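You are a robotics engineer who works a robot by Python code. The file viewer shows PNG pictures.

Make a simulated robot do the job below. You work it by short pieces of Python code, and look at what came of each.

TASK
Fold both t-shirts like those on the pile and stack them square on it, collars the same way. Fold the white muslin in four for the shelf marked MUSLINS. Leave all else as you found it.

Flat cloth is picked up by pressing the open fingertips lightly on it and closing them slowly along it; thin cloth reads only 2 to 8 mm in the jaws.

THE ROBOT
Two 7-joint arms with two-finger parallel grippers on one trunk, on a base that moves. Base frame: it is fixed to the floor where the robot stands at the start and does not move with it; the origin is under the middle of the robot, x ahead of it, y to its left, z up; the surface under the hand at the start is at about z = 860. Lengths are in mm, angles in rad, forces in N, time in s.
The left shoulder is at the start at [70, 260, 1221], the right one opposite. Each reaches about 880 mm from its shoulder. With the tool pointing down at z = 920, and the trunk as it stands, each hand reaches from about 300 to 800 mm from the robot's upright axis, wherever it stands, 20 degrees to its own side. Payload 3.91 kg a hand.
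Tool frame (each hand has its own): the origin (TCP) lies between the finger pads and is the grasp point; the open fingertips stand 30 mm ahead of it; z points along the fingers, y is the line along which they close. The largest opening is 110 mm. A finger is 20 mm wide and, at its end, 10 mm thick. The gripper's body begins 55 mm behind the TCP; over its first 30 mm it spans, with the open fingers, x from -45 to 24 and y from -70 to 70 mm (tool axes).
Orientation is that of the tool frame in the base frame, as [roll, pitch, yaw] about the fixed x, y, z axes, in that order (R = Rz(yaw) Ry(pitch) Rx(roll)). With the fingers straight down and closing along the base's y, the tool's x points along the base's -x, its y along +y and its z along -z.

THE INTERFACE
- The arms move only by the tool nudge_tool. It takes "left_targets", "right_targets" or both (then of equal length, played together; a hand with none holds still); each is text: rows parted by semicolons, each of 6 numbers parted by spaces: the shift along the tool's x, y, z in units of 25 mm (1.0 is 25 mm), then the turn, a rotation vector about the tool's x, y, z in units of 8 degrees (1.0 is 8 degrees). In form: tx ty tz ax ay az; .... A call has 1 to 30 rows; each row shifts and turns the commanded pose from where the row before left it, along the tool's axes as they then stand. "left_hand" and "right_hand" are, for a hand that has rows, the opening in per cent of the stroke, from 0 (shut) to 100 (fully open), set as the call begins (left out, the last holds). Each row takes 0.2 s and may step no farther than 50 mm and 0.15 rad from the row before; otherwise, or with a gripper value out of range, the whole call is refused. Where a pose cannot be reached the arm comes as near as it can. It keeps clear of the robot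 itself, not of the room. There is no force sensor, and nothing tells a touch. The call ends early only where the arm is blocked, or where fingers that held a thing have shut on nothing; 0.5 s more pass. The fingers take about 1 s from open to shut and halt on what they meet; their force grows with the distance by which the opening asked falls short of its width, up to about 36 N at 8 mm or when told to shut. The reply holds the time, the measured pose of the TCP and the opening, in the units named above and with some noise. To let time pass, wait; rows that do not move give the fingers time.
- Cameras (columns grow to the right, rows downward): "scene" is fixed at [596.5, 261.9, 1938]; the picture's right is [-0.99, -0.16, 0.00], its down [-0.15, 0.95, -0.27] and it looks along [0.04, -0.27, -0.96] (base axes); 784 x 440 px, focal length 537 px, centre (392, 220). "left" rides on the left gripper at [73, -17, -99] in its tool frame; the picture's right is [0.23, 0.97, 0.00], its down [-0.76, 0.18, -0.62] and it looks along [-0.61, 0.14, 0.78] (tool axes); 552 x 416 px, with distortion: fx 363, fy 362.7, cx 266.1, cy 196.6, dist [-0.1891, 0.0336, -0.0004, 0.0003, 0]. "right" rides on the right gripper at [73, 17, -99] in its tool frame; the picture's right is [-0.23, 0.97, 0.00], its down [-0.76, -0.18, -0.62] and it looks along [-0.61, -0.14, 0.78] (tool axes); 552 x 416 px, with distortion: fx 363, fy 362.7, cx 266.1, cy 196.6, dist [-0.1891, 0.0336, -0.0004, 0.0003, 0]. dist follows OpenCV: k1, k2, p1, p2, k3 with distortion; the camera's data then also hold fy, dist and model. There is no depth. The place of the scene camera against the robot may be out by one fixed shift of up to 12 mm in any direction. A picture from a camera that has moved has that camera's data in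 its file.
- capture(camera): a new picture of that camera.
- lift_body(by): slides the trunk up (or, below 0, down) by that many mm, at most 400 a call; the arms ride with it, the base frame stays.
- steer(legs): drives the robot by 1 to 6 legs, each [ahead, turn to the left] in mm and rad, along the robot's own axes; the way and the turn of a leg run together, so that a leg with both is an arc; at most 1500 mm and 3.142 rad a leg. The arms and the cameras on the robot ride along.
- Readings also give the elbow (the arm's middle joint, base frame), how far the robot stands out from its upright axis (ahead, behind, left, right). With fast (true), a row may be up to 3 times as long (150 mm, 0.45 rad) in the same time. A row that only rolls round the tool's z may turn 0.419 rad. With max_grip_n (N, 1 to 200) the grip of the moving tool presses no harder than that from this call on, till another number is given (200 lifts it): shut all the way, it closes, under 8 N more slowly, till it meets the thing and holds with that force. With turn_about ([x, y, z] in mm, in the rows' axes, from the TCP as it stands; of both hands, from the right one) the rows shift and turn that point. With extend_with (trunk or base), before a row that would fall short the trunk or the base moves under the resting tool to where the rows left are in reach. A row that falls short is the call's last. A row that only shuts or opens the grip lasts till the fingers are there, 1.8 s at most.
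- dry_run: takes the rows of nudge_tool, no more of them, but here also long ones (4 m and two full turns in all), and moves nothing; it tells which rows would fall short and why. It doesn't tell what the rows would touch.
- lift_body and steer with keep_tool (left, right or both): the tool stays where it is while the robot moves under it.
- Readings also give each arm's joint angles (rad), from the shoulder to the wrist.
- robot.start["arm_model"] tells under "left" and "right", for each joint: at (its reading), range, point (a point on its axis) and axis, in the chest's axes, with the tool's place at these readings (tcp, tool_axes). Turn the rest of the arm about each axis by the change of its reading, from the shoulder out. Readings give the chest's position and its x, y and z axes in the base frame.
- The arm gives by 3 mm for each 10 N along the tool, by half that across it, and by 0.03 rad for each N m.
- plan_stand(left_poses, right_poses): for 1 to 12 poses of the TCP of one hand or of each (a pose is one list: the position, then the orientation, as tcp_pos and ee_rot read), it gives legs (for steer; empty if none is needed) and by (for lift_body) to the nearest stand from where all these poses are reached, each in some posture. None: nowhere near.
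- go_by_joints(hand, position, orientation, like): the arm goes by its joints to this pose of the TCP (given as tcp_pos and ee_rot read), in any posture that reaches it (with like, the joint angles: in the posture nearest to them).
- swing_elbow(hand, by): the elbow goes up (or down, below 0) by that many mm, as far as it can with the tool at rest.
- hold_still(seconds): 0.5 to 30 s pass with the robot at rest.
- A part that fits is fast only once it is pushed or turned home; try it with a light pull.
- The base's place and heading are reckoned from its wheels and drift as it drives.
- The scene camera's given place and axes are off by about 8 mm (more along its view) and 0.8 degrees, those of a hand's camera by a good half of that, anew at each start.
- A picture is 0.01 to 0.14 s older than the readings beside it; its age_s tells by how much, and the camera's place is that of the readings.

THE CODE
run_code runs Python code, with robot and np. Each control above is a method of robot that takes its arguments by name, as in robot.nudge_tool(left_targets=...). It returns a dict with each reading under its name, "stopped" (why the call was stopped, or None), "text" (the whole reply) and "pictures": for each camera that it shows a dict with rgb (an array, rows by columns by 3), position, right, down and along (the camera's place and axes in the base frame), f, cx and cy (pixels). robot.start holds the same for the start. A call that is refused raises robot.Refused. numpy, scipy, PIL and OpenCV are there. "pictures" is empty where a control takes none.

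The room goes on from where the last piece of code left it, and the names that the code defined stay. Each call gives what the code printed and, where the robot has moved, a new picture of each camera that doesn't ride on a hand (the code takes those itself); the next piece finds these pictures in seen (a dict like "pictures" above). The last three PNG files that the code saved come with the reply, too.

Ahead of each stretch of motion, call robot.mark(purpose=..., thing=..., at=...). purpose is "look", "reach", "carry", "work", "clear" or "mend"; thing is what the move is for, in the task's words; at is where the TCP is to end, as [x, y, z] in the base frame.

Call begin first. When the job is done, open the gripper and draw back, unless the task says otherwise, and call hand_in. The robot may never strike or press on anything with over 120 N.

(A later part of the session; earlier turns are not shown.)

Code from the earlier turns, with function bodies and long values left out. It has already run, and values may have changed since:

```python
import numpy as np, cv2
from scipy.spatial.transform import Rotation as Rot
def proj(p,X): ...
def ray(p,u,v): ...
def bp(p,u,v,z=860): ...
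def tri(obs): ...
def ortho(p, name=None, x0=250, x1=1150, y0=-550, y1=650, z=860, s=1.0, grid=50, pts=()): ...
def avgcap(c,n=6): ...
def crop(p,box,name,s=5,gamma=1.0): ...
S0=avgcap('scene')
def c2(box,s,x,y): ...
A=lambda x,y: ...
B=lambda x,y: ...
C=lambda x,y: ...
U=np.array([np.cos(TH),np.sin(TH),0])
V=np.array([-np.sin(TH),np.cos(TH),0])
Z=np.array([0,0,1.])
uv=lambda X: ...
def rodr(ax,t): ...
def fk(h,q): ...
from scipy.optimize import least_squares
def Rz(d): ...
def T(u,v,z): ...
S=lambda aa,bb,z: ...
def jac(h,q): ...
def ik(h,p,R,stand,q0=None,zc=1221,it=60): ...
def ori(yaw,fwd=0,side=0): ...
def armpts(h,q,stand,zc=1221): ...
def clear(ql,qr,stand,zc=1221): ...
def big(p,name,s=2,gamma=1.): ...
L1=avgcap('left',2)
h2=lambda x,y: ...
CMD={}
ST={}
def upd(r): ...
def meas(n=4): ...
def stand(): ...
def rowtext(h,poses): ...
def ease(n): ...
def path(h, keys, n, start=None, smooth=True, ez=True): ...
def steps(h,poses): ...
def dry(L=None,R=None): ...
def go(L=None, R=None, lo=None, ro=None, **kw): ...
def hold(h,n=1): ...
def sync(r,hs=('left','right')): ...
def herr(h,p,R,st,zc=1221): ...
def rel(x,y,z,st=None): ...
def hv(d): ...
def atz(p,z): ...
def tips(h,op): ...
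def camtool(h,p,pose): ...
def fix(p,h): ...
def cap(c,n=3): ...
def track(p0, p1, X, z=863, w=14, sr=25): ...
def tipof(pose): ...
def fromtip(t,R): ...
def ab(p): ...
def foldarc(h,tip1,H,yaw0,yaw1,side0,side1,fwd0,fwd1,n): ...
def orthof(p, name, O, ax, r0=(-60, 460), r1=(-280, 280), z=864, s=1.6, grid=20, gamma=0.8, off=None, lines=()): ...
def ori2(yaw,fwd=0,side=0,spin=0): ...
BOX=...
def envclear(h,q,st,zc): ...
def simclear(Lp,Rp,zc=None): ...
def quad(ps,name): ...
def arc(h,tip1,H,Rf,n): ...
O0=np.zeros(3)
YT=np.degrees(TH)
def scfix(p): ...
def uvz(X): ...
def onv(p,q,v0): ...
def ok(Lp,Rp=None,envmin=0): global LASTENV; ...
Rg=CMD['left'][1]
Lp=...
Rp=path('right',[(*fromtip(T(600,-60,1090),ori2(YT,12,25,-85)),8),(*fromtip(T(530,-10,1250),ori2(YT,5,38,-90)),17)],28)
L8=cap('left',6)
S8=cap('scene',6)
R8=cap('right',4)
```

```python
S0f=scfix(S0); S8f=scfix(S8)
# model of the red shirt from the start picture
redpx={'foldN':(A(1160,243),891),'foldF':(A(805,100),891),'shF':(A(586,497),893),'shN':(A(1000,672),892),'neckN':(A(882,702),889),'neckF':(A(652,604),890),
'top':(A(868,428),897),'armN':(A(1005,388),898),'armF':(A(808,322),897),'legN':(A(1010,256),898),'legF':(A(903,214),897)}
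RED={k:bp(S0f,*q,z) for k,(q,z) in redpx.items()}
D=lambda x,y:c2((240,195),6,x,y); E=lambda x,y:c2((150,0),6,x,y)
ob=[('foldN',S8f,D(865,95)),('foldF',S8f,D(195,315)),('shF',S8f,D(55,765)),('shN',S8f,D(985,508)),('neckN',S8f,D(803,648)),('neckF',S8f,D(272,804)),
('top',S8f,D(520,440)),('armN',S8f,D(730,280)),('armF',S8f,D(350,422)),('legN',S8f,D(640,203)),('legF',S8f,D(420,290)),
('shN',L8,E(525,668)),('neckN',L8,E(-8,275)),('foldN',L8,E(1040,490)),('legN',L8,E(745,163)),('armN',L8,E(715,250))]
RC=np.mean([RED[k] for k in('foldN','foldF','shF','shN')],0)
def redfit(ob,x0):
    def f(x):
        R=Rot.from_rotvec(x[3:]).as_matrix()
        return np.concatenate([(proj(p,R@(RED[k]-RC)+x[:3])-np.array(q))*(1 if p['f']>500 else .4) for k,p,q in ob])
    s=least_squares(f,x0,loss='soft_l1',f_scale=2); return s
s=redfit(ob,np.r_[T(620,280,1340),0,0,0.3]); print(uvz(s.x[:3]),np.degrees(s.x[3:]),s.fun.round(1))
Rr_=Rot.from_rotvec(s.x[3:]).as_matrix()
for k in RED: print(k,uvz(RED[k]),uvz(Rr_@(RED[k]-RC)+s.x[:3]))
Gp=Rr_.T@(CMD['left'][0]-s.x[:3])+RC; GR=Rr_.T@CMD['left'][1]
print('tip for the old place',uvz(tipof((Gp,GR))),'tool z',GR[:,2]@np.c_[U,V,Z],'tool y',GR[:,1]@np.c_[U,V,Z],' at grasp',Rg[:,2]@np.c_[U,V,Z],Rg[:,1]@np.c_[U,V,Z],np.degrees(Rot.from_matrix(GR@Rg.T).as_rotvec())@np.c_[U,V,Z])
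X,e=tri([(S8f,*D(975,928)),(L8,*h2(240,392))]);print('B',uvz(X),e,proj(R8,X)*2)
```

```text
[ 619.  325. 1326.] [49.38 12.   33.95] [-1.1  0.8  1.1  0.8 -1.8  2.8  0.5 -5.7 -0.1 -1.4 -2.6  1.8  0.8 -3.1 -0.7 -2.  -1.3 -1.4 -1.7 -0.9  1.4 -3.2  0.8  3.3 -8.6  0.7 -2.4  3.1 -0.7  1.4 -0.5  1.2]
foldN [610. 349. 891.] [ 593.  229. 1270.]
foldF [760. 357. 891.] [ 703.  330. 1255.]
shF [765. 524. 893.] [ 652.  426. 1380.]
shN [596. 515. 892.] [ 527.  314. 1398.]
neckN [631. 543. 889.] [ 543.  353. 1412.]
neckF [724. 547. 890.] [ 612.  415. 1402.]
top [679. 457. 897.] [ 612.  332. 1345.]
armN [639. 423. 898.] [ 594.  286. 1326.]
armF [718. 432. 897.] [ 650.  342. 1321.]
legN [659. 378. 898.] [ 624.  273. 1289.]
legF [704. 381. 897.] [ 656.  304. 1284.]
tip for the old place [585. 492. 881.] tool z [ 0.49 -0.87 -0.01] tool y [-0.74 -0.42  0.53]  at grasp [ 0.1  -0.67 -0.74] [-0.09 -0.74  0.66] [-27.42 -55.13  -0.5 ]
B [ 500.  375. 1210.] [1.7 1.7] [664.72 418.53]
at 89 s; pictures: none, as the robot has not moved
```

```python
Lp=path('left',[(*fromtip(T(462,165,1335),ori2(YT,32,-18,0)),8),(*fromtip(T(470,270,1200),ori2(YT,22,-24,0)),15),(*fromtip(T(520,400,1105),ori2(YT,14,-32,0)),22)],30)
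Rp=path('right',[(*fromtip(T(545,-130,1190),ori2(YT,5,30,-90)),6),(*fromtip(T(560,-120,1040),ori2(YT,5,22,-90)),18),(*fromtip(T(560,-119,1039),ori2(YT,5,22,-90)),22)],30)
if ok(Lp,Rp,envmin=-5):
    robot.mark(purpose='mend',thing='red t-shirt of the pile, put it back',at=list(T(576,518,915)))
    r=go(Lp,Rp)
    L9=cap('left');R9=cap('right');S9=cap('scene')
    big(L9,'a.png',gamma=.7);big(R9,'b.png',gamma=.7);big(S9,'c.png')
```

```text
clear 299 at 0 ikerr 0 0 env {'l_wall': (-1, 29)} qend [ 2.14  1.22 -1.81  2.12 -1.1   0.5  -0.61] [ 2.07  0.9  -1.91  2.26 -1.02  0.23  1.5 ]
L steps [28.61  0.03]
R steps [17.35  0.02]
every row is in reach
left at [605.3, 264.8, 1128.7] err [-0.5  0.3 -1. ] [ 4. -3.  5.] open 3.8 q [2.142, 1.213, -1.812, 2.133, -1.094, 0.49, -0.595] elb [252. 683.] 1302.0
right at [503.5, -274.5, 1067.2] err [ 0.5 -0.9  0.5] [2. 3. 5.] open 50.2 q [2.075, 0.902, -1.92, 2.241, -1.018, 0.244, 1.475] elb [ 440. -448.] 1336.0
at 96 s; pictures: scene, a.png, b.png, c.png
```

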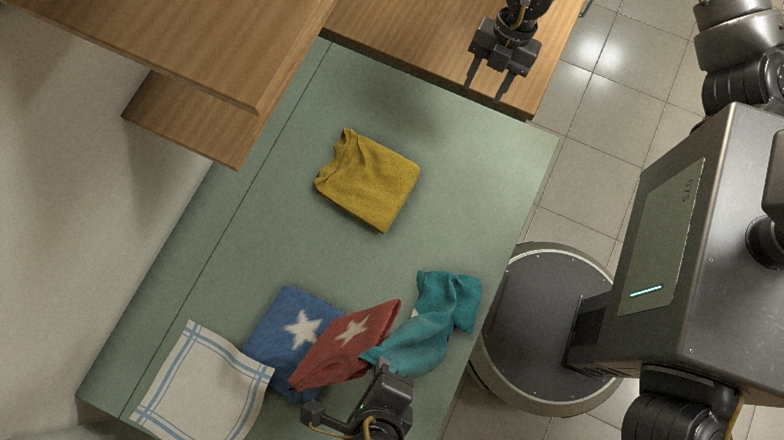

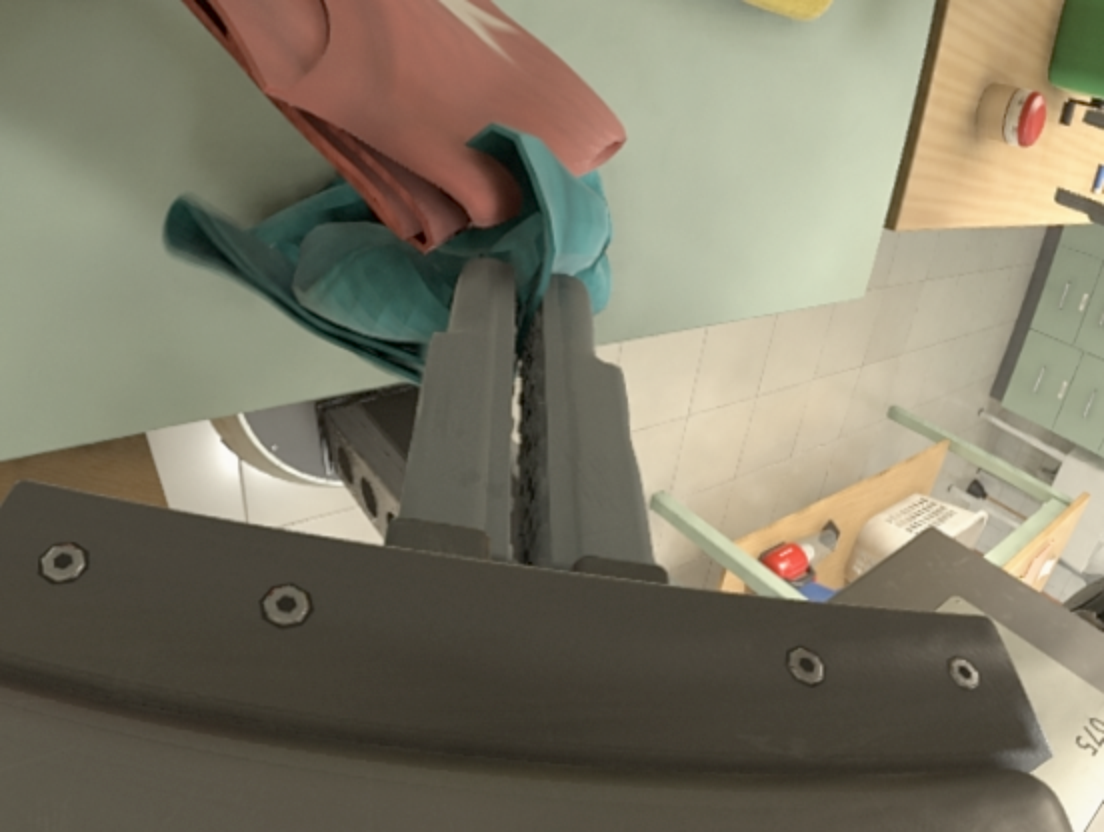

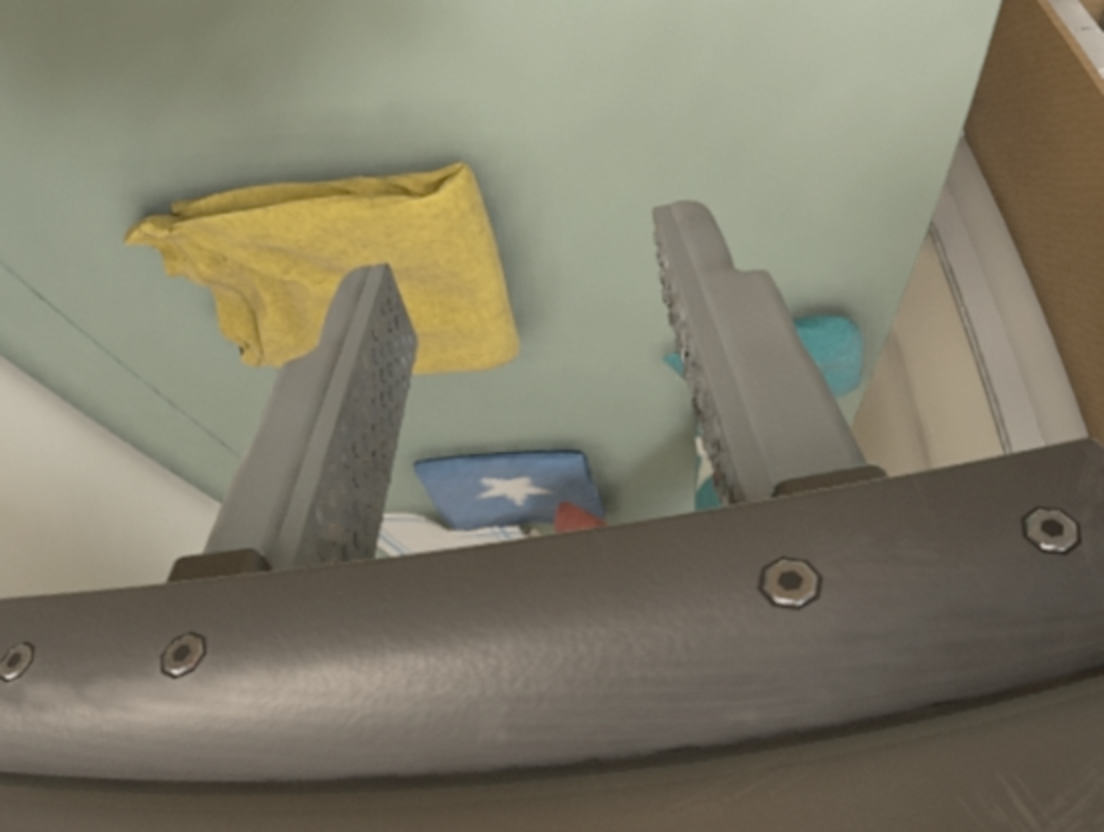

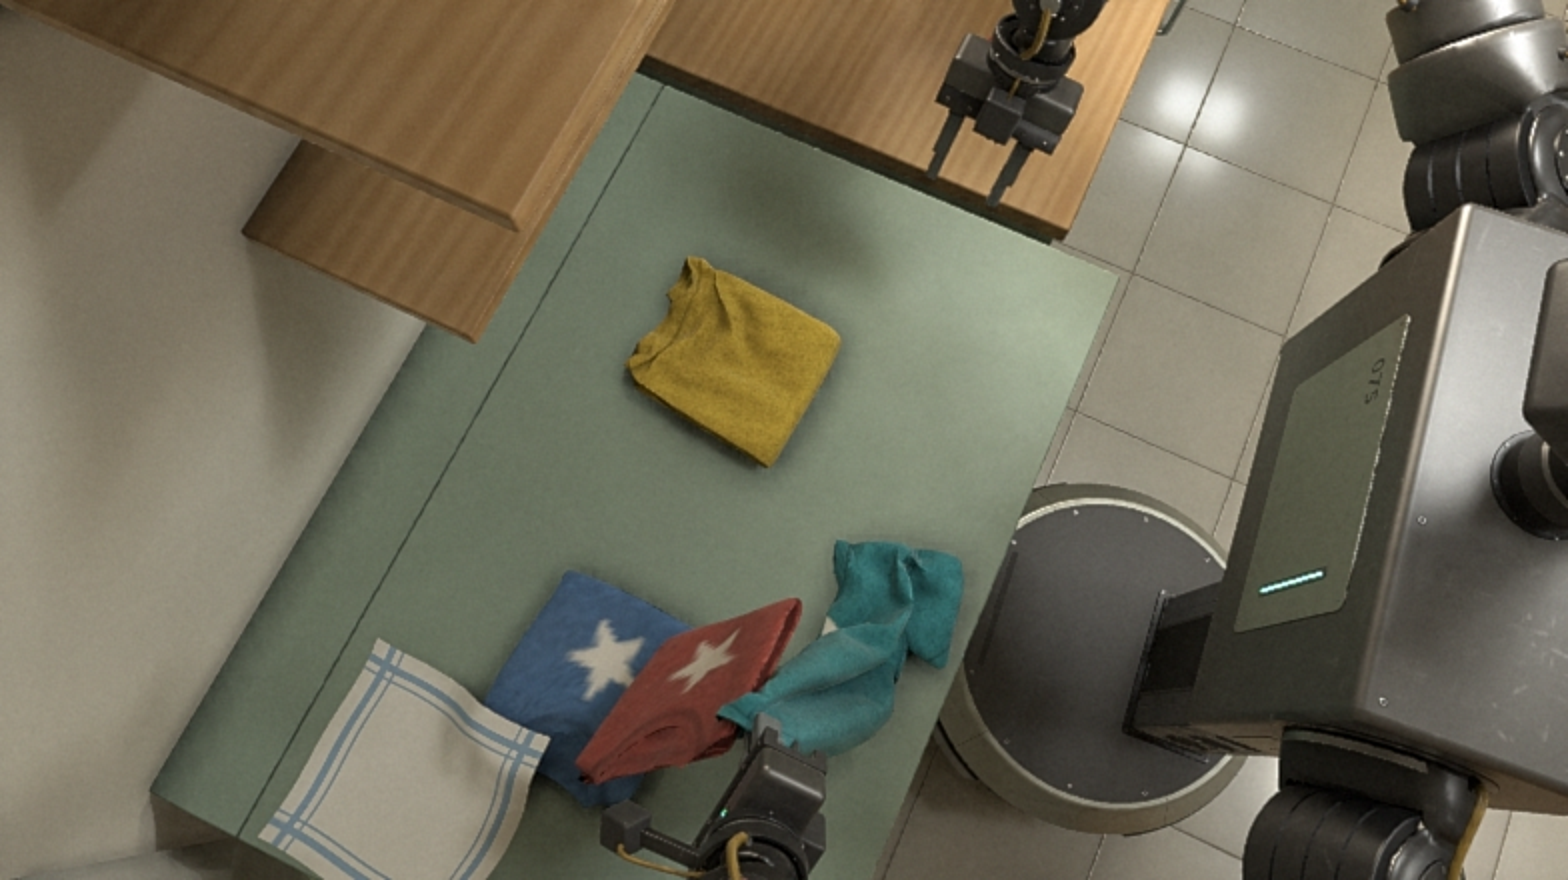

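```python
wv=Rot.from_matrix(GR@Rg.T).as_rotvec()
Rlam=lambda l:Rot.from_rotvec(wv*l).as_matrix()@Rg
for l in(.5,.62,.75): print(l,Rlam(l)[:,2]@np.c_[U,V,Z])
Lp=path('left',[(*fromtip(T(550,455,1085),Rlam(.4)),6),(*fromtip(T(584,492,1010),Rlam(.65)),12)],16)
if ok(Lp,envmin=-12):
    r=go(Lp)
    L9=cap('left');S9=cap('scene',5)
    big(L9,'a.png',gamma=.7);crop(S9,(200,250,500,440),'b.png',s=5,gamma=.8)
```

```text
0.5 [ 0.39 -0.81 -0.43]
0.62 [ 0.43 -0.84 -0.34]
0.75 [ 0.47 -0.85 -0.23]
clear 410 at 0 ikerr 0 0 env {'l_wall': (-23, 9)} qend [ 1.6   1.39 -2.01  1.66 -0.11  0.83 -1.22] [ 2.08  0.9  -1.92  2.24 -1.02  0.24  1.48]
L steps [13.82  0.07]
every row is in reach
at 96 s; pictures: scene
```

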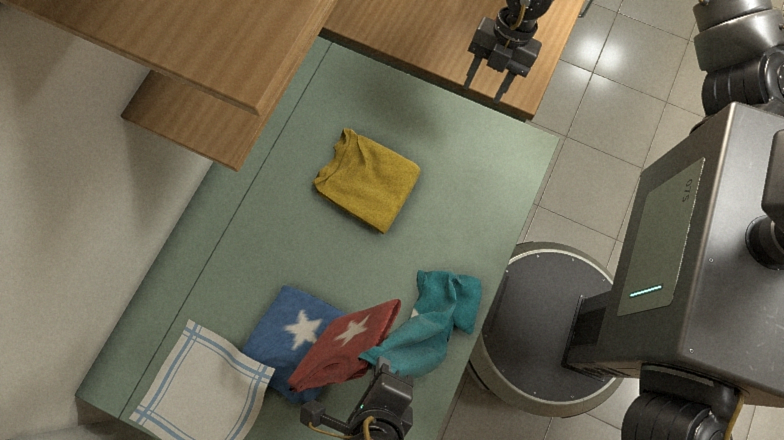

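```python
def swung(h,dz):
    q=np.array(ST[h+'_joint angles']); st=stand(); zc=ST['chest position'][2]; z0=fk(h,q)[2][3][2]
    for i in range(400):
        P,RR,J,pts=jac(h,q); n=np.linalg.svd(J)[2][-1]
        if (fk(h,q+.01*n)[2][3][2]-pts[3][2])*dz<0: n=-n
        q,_=ik(h,*CMD[h],st,q+.02*n,zc)
        if abs(fk(h,q)[2][3][2]-z0)>=abs(dz): break
    return q
q_keep=list(ST['left_joint angles'])
for dz in(80,130,-120):
    ST['left_joint angles']=q_keep; ST['left_joint angles']=swung('left',dz); print(dz,ST['left_joint angles'])
    simclear(Lp+path('left',[(*fromtip(T(579,498,893),Rg),1)],10,start=Lp[-1]),None)
ST['left_joint angles']=q_keep
for n,q1,q2 in [('casing/door gap',None,None)]: pass
# door plane from the right camera: the handle plate seen in R8 and the far corner of the room seen by the scene camera
print('corner low',tri([(R8,*h2(276,300)),(S0f,77,412)]))
print([ (v0,uvz(onv(R8,h2(455,345),v0)),uvz(onv(R8,h2(1000,330),v0)),uvz(onv(R8,h2(875,165),v0)),uvz(onv(L1,h2(585,385),v0))) for v0 in(750,770,790)])
print(uvz(tri([(R8,*h2(875,168)),(L1,*h2(905,160))])[0]))
```

```text
80 [ 2.63  1.08 -2.55  2.13 -0.71  0.54 -0.57]
clear 410 at 0 ikerr 0 0 env {'l_wall': (-20, 10)} qend [ 1.87  1.01 -2.55  1.49 -0.34  0.81 -0.97] [ 2.08  0.9  -1.92  2.24 -1.02  0.24  1.48]
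130 [ 2.63  1.08 -2.55  2.13 -0.71  0.54 -0.57]
clear 410 at 0 ikerr 0 0 env {'l_wall': (-20, 10)} qend [ 1.87  1.01 -2.55  1.49 -0.34  0.81 -0.97] [ 2.08  0.9  -1.92  2.24 -1.02  0.24  1.48]
-120 [ 1.55  1.17 -1.    2.1  -1.45  0.45 -0.65]
clear 410 at 0 ikerr 0 0 env {'l_wall': (-22, 8)} qend [ 1.25  1.09 -1.39  1.34 -1.2   0.59 -1.42] [ 2.08  0.9  -1.92  2.24 -1.02  0.24  1.48]
corner low (array([1133.6,  409.3,  938.6]), array([11.4, 11.4]))
[(750, array([ 758.,  750., 1016.]), array([  55.,  750., 1067.]), array([174., 750., 822.]), array([348., 750., 862.])), (770, array([ 764.,  770., 1010.]), array([  45.,  770., 1062.]), array([166., 770., 811.]), array([362., 770., 830.])), (790, array([ 770.,  790., 1003.]), array([  34.,  790., 1057.]), array([159., 790., 801.]), array([377., 790., 799.]))]
[144. 794. 799.]
at 96 s; pictures: none, as the robot has not moved
```

```python
BOX['wall']=((-900,1100),(765,900),(0,2500)); BOX['handle']=((610,800),(705,900),(975,1050))
Lp=path('left',[(*fromtip(T(550,450,1085),Rlam(.38)),6),(*fromtip(T(586,490,1012),Rlam(.6)),12)],16)
if ok(Lp):
    r=go(Lp)
    L9=cap('left');S9=cap('scene',5)
    big(L9,'a.png',gamma=.7);crop(S9,(200,250,500,440),'b.png',s=5,gamma=.8)
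```

```text
clear 410 at 0 ikerr 0 0 env {'l_wall': (8, 8), 'l_handle': (78, 15)} qend [ 1.64  1.38 -2.    1.67 -0.21  0.82 -1.21] [ 2.08  0.9  -1.92  2.24 -1.02  0.24  1.48]
L steps [13.71  0.07]
every row is in reach
left at [688.3, 345.4, 1021.9] err [-1.1  1.1 -0.7] [-1. -2.  1.] open 3.7 q [1.595, 1.389, -1.946, 1.677, -0.225, 0.805, -1.223] elb [208. 702.] 1212.0
at 100 s; pictures: scene, a.png, b.png
```

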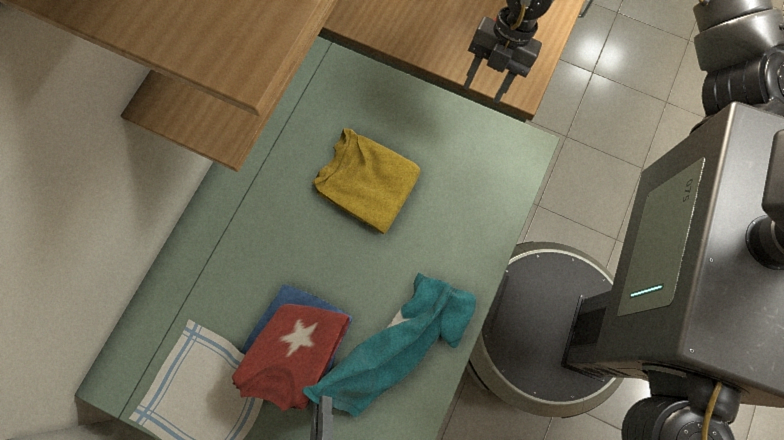

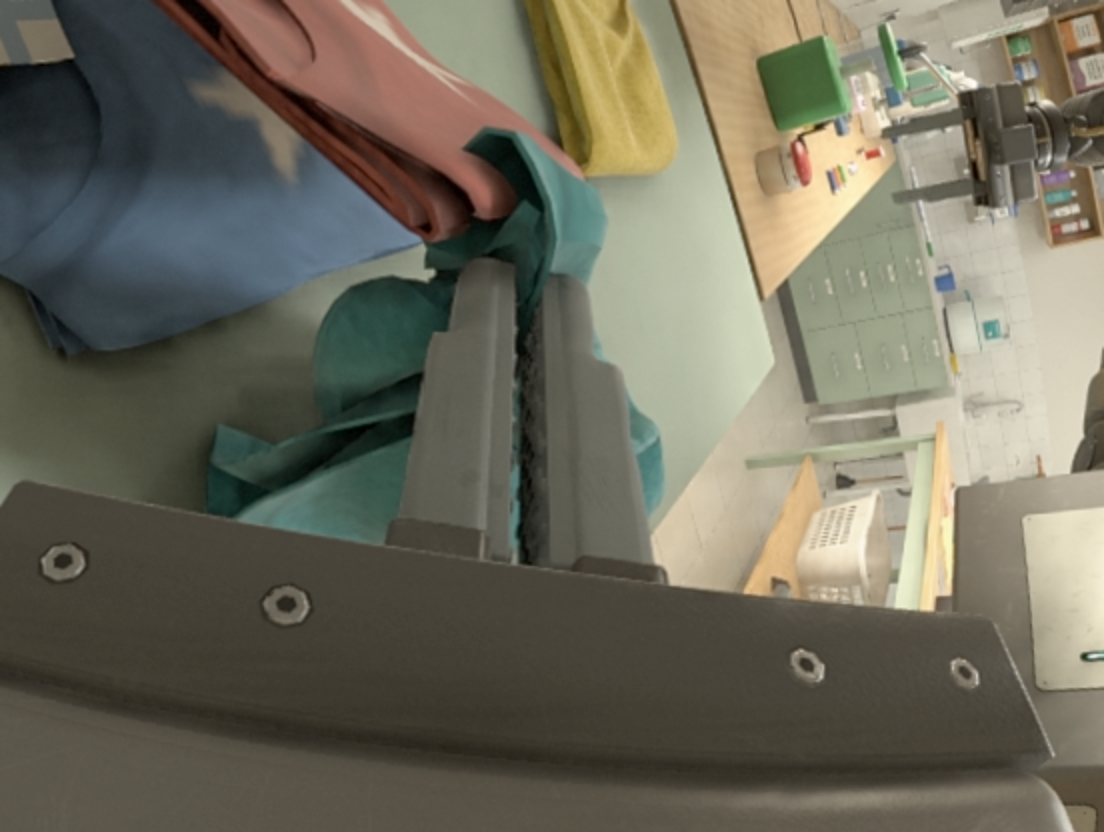

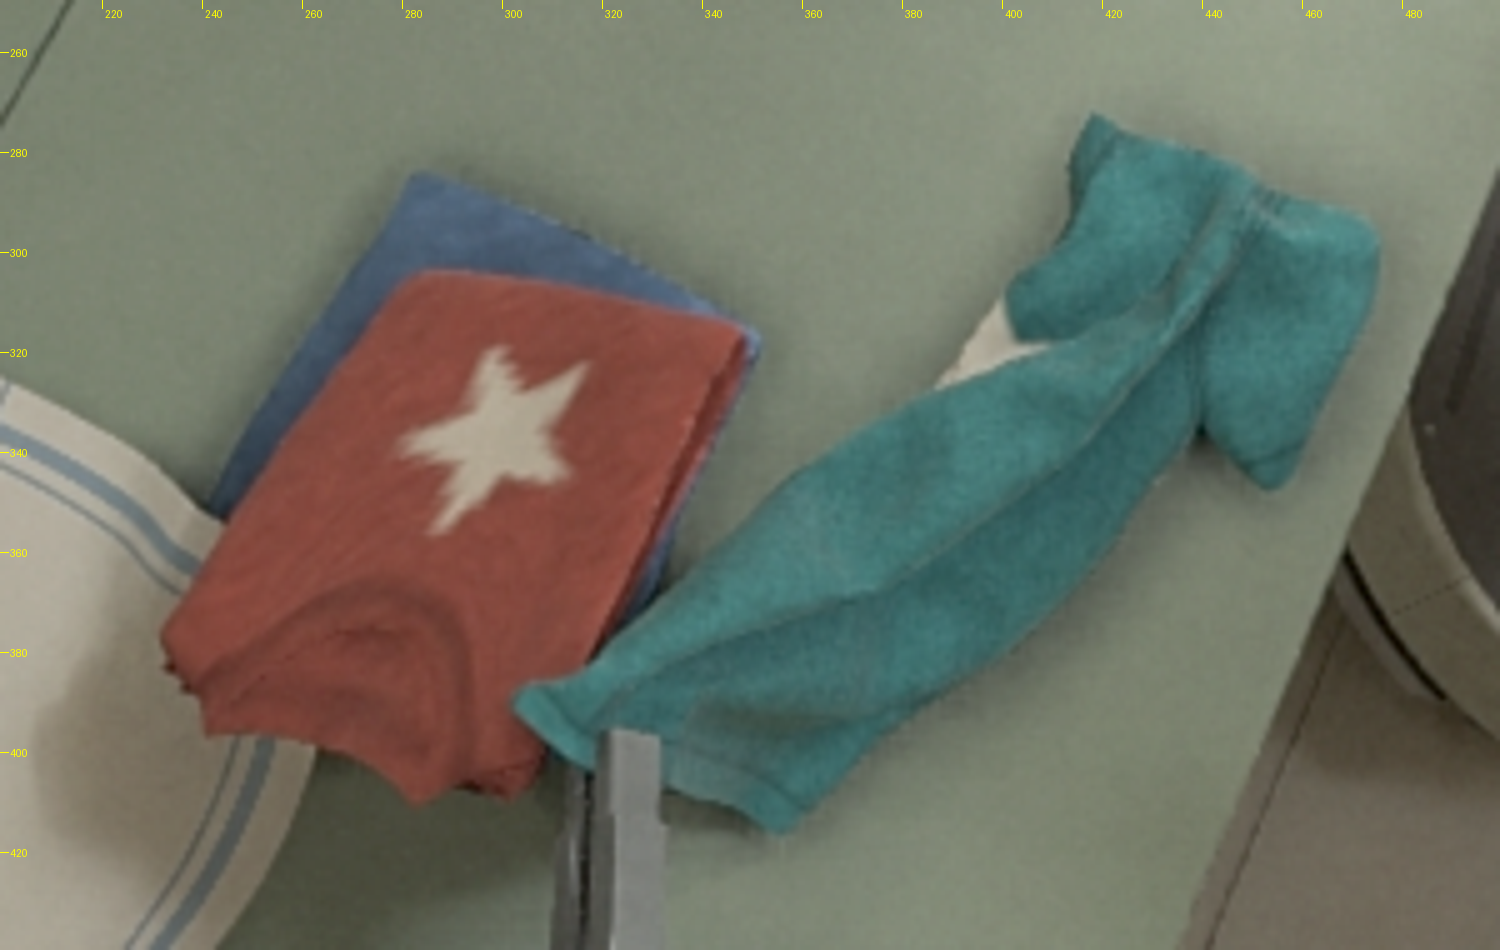

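```python
S9f=scfix(S9); F=lambda x,y:c2((200,250),5,x,y)
ob=[('foldN',S9f,F(742,328)),('foldF',S9f,F(415,272)),('shF',S9f,F(161,637)),('neckN',S9f,F(415,807)),('neckF',S9f,F(203,735)),
('top',S9f,F(428,535)),('armN',S9f,F(572,478)),('armF',S9f,F(397,443)),('legN',S9f,F(590,360)),('legF',S9f,F(500,343)),
('shN',L9,h2(480,218)),('neckN',L9,h2(268,78)),('legN',L9,h2(478,115))]
s=redfit(ob,np.r_[T(660,450,960),0.3,0.5,0]); print(uvz(s.x[:3]),np.degrees(s.x[3:]),s.fun.round(1))
Rr_=Rot.from_rotvec(s.x[3:]).as_matrix()
for k in RED: print(k,uvz(RED[k]),uvz(Rr_@(RED[k]-RC)+s.x[:3]))
```

```text
[677. 443. 953.] [27.14 22.13  2.46] [ 1.   1.3  1.8 -0.4 -0.8  0.4  0.  -0.2 -0.2  0.1  1.3 -0.5  0.3 -0.5 -1.   0.8  0.6 -0.2 -0.8 -0.4  0.4 -0.5 -0.3  0.6 -0.7 -4.4]
foldN [610. 349. 891.] [609. 352. 956.]
foldF [760. 357. 891.] [741. 378. 890.]
shF [765. 524. 893.] [753. 534. 946.]
shN [596. 515. 892.] [ 604.  505. 1020.]
neckN [631. 543. 889.] [ 635.  537. 1011.]
neckF [724. 547. 890.] [718. 553. 971.]
top [679. 457. 897.] [677. 460. 966.]
armN [639. 423. 898.] [641. 422. 974.]
armF [718. 432. 897.] [710. 441. 940.]
legN [659. 378. 898.] [657. 383. 949.]
legF [704. 381. 897.] [695. 391. 929.]
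at 100 s; pictures: none, as the robot has not moved
```

```python
Lp=path('left',[(*fromtip(T(581,496,935),Rlam(.42)),12)],12)
if ok(Lp):
    r=go(Lp)
    L9=cap('left');S9=cap('scene',5)
    big(L9,'a.png',gamma=.7);crop(S9,(200,250,500,440),'b.png',s=5,gamma=.8)
```

```text
clear 410 at 0 ikerr 0 0 env {'l_wall': (11, 0), 'l_handle': (64, 11)} qend [ 1.55  1.29 -2.02  1.57 -0.31  0.79 -1.25] [ 2.08  0.9  -1.92  2.24 -1.02  0.24  1.48]
L steps [7.72 0.02]
every row is in reach
left at [686.9, 350.1, 949.6] err [-1.1  0.4 -0.2] [-3. -1. -1.] open 3.7 q [1.58, 1.293, -2.073, 1.587, -0.276, 0.782, -1.232] elb [241. 695.] 1207.0
at 103 s; pictures: scene, a.png, b.png
```

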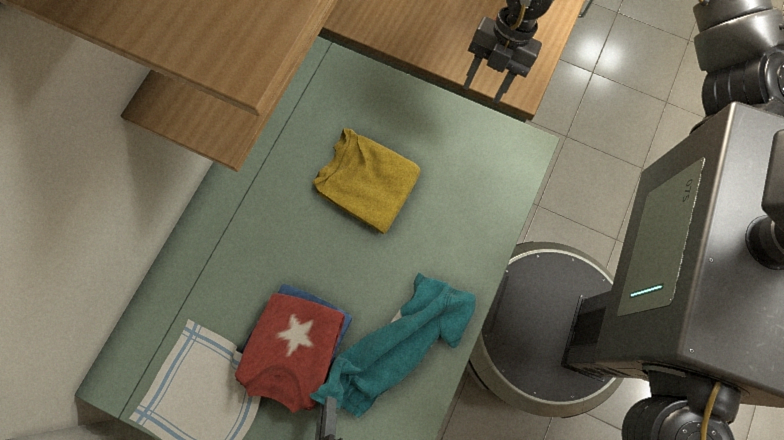

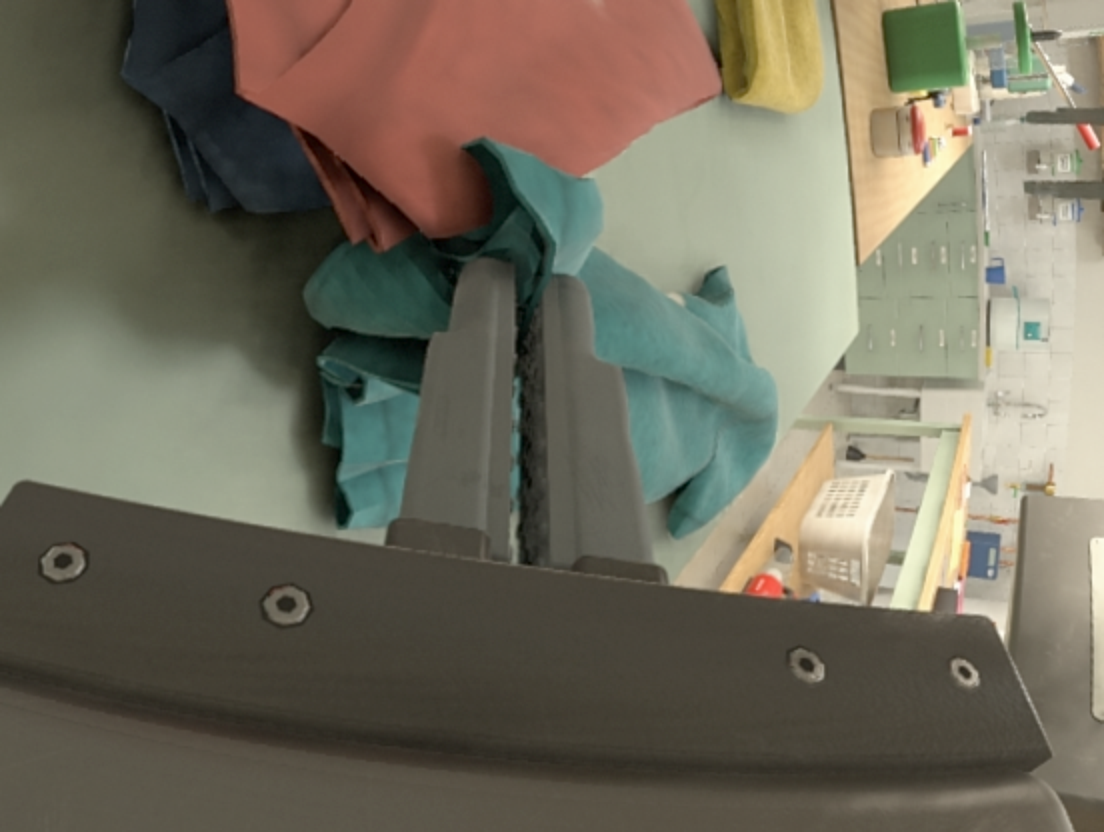

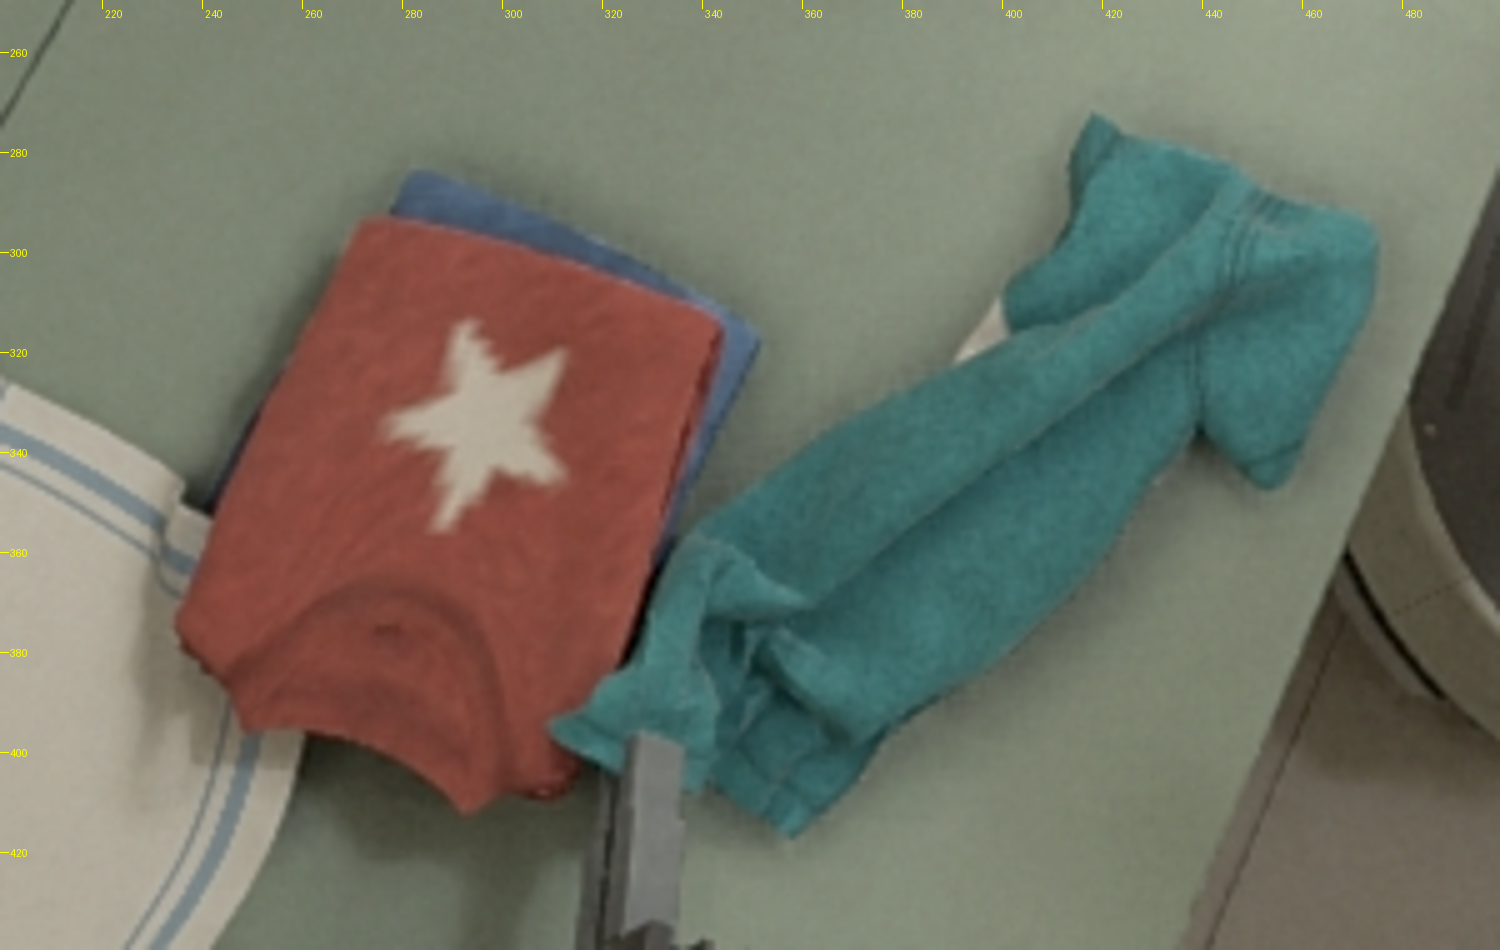

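```python
S9f=scfix(S9)
ob=[('foldN',S9f,F(722,322)),('foldF',S9f,F(362,220)),('shF',S9f,F(176,622)),('neckN',S9f,F(467,816)),('neckF',S9f,F(243,730)),
('top',S9f,F(433,535)),('armN',S9f,F(570,480)),('armF',S9f,F(382,428)),('legN',S9f,F(568,350)),('legF',S9f,F(467,317)),
('shN',L9,h2(432,238)),('neckN',L9,h2(236,92)),('foldN',L9,h2(720,92))]
s=redfit(ob,np.r_[T(680,450,920),0.1,0.1,0]); print(uvz(s.x[:3]),np.degrees(s.x[3:]),s.fun.round(1))
Rr_=Rot.from_rotvec(s.x[3:]).as_matrix()
for k in RED: print(k,uvz(RED[k]),uvz(Rr_@(RED[k]-RC)+s.x[:3]))
```

```text
[688. 442. 914.] [ 2.56 12.14  3.85] [-0.4 -0.3  1.4 -1.3 -0.3  0.9 -0.1 -0.3 -0.3 -0.   1.  -0.3 -0.2  0.2 -1.1  0.8  0.1 -0.6 -0.7 -0.4  0.7  0.1 -0.8  0.2 -0.2  0.7]
foldN [610. 349. 891.] [623. 350. 929.]
foldF [760. 357. 891.] [769. 368. 897.]
shF [765. 524. 893.] [762. 534. 897.]
shN [596. 515. 892.] [598. 514. 932.]
neckN [631. 543. 889.] [630. 544. 922.]
neckF [724. 547. 890.] [721. 555. 903.]
top [679. 457. 897.] [685. 462. 920.]
armN [639. 423. 898.] [648. 425. 930.]
armF [718. 432. 897.] [724. 440. 911.]
legN [659. 378. 898.] [671. 382. 925.]
legF [704. 381. 897.] [714. 388. 915.]
at 103 s; pictures: none, as the robot has not moved
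```

```python
Lp=path('left',[(*fromtip(T(577,497,897),Rz(-8)@Rlam(.25)),10)],10)
if ok(Lp):
    r=go(Lp)
    L9=cap('left');S9=cap('scene',5)
    big(L9,'a.png',gamma=.7);crop(S9,(200,250,500,440),'b.png',s=5,gamma=.8)
    ln=[[tuple(uvz(RED[k])[:2]) for k in('foldN','foldF','shF','neckF','neckN','shN','foldN')]]
    orthof(S9,'c.png',O0,U,r0=(380,800),r1=(150,650),z=892,s=2.2,lines=ln)
```

```text
clear 410 at 0 ikerr 0 0 env {'l_wall': (19, 0), 'l_handle': (29, 9)} qend [ 1.63  1.13 -2.19  1.42 -0.46  0.9  -1.33] [ 2.07  0.9  -1.92  2.24 -1.02  0.24  1.48]
L steps [4.38 0.03]
every row is in reach
left at [689.1, 350.1, 915.0] err [-0.8  0.4 -0.2] [0. 2. 1.] open 3.7 q [1.625, 1.133, -2.175, 1.428, -0.468, 0.894, -1.332] elb [297. 675.] 1213.0
at 106 s; pictures: scene, a.png, b.png, c.png
```

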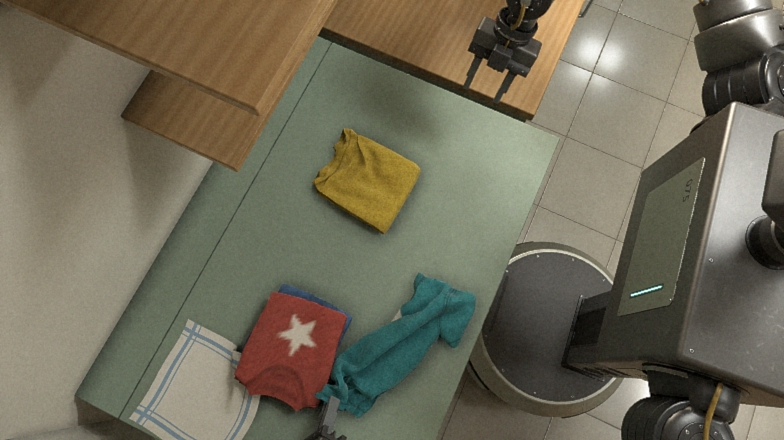

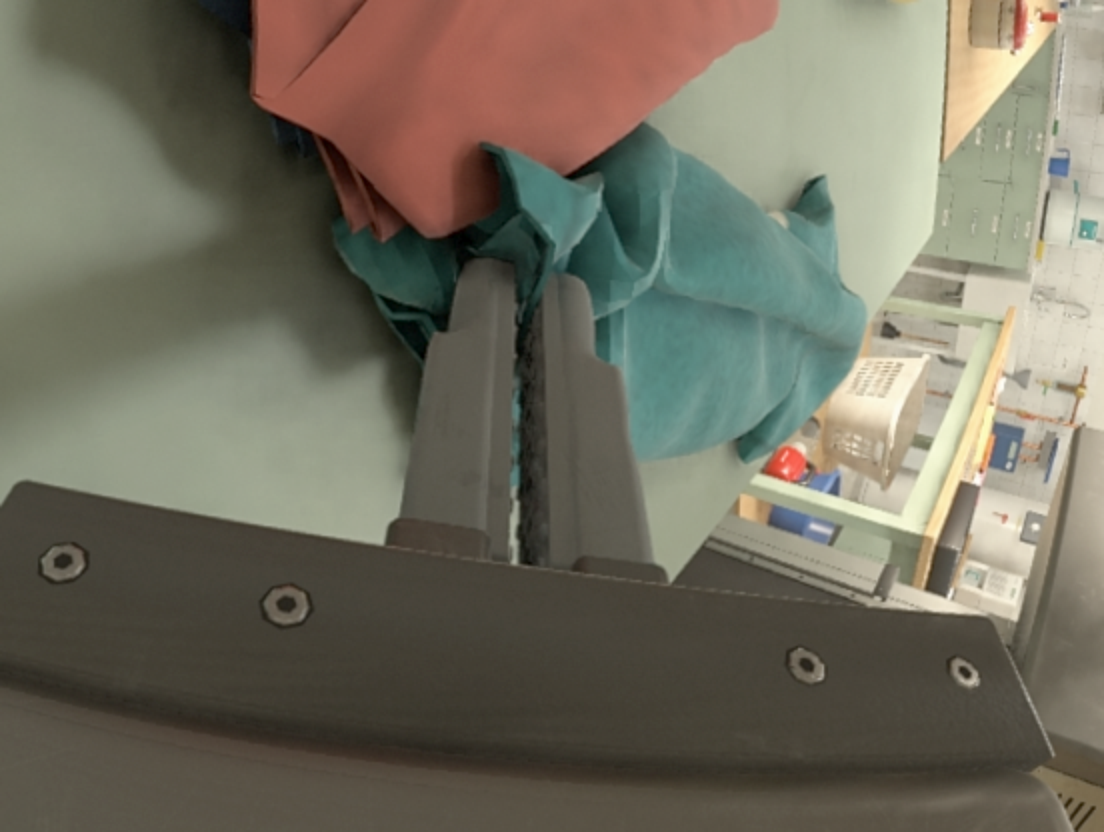

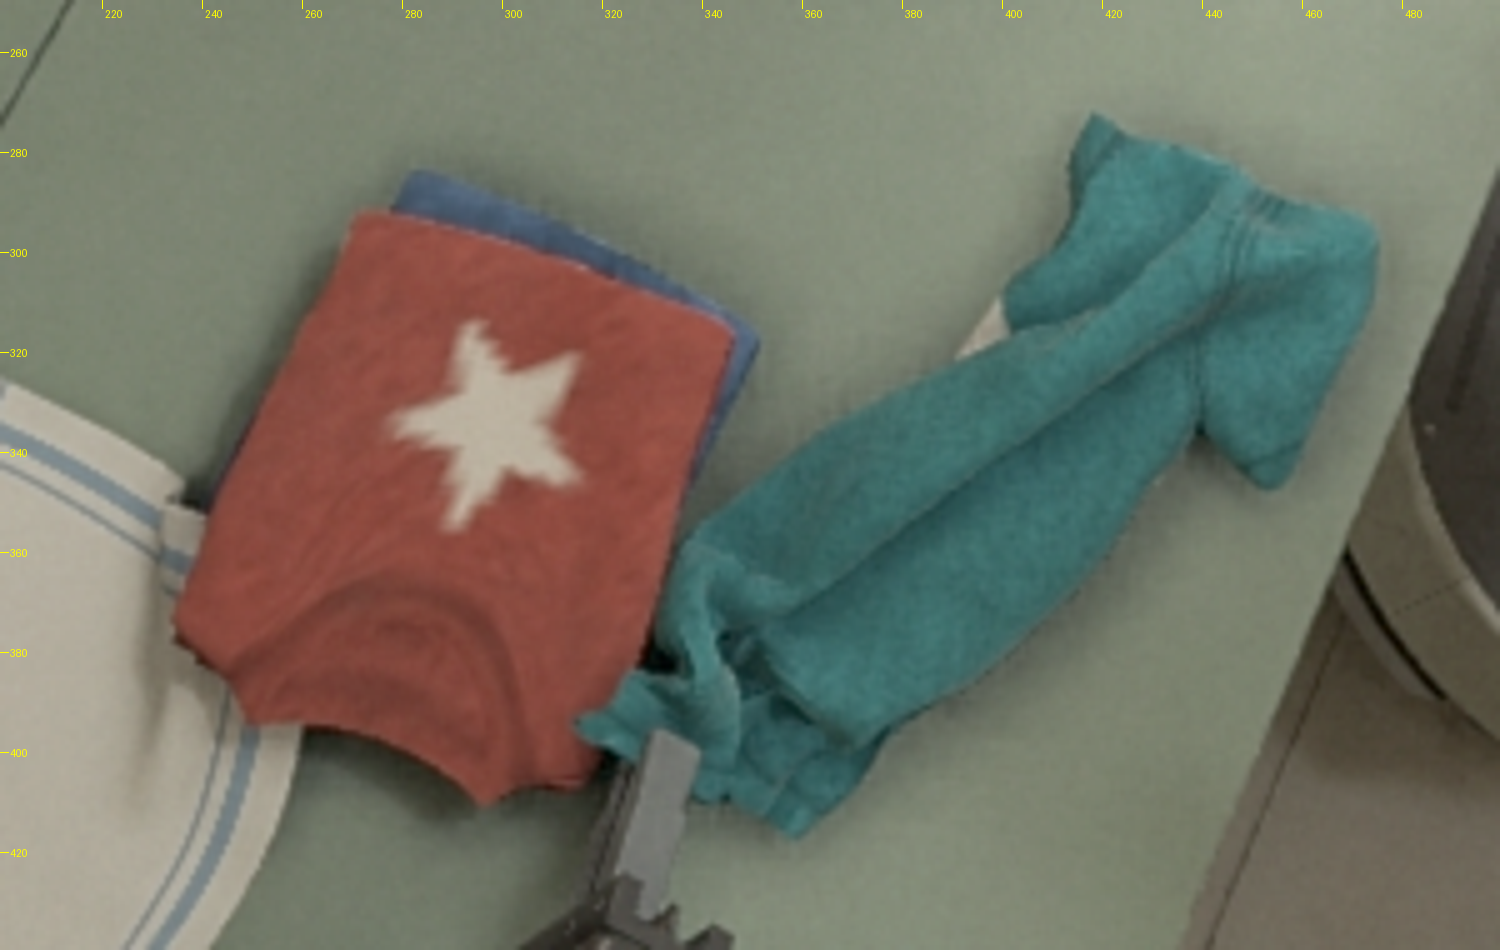

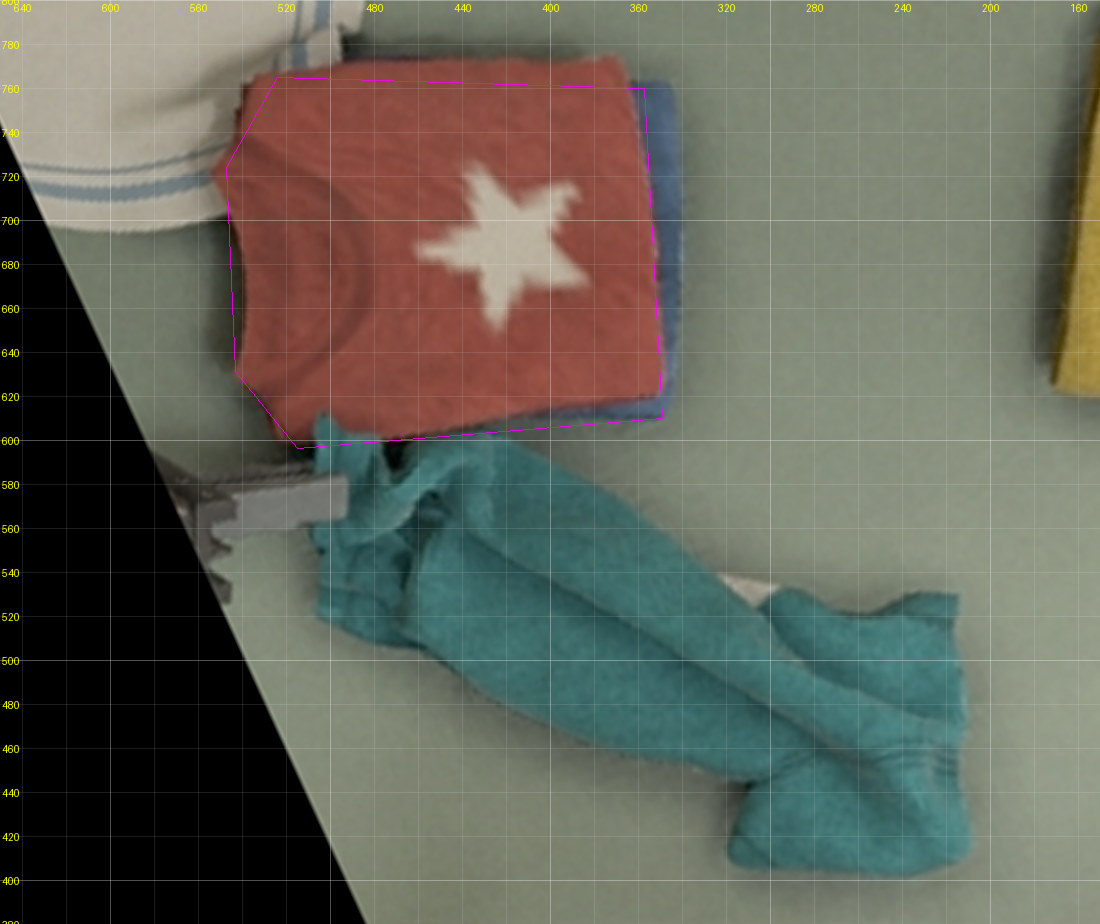

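```python
Rc=CMD['left'][1]
Lp=hold('left',2)+path('left',[(*fromtip(T(558,494,897),ori2(YT,10,-48,0)),5)],6)
if ok(Lp):
    robot.mark(purpose='mend',thing='teal t-shirt, grip anew clear of the pile',at=list(Lp[-1][0]))
    r=go(Lp,lo=28)
    L9=cap('left');S9=cap('scene',5)
    big(L9,'a.png',gamma=.7)
    orthof(S9,'c.png',O0,U,r0=(380,800),r1=(150,650),z=892,s=2.2,lines=ln)
```

```text
clear 410 at 0 ikerr 0 0 env {'l_wall': (35, 7), 'l_handle': (29, 1)} qend [ 1.67  1.15 -2.18  1.49 -0.59  0.83 -1.16] [ 2.07  0.9  -1.92  2.24 -1.02  0.24  1.48]
L steps [3.8  0.05]
every row is in reach
left at [670.7, 351.3, 916.5] err [-1.   0.8 -0.3] [ 0. -0.  2.] open 27.7 q [1.667, 1.157, -2.168, 1.503, -0.593, 0.82, -1.157] elb [289. 678.] 1221.0
at 109 s; pictures: scene, a.png, c.png
```

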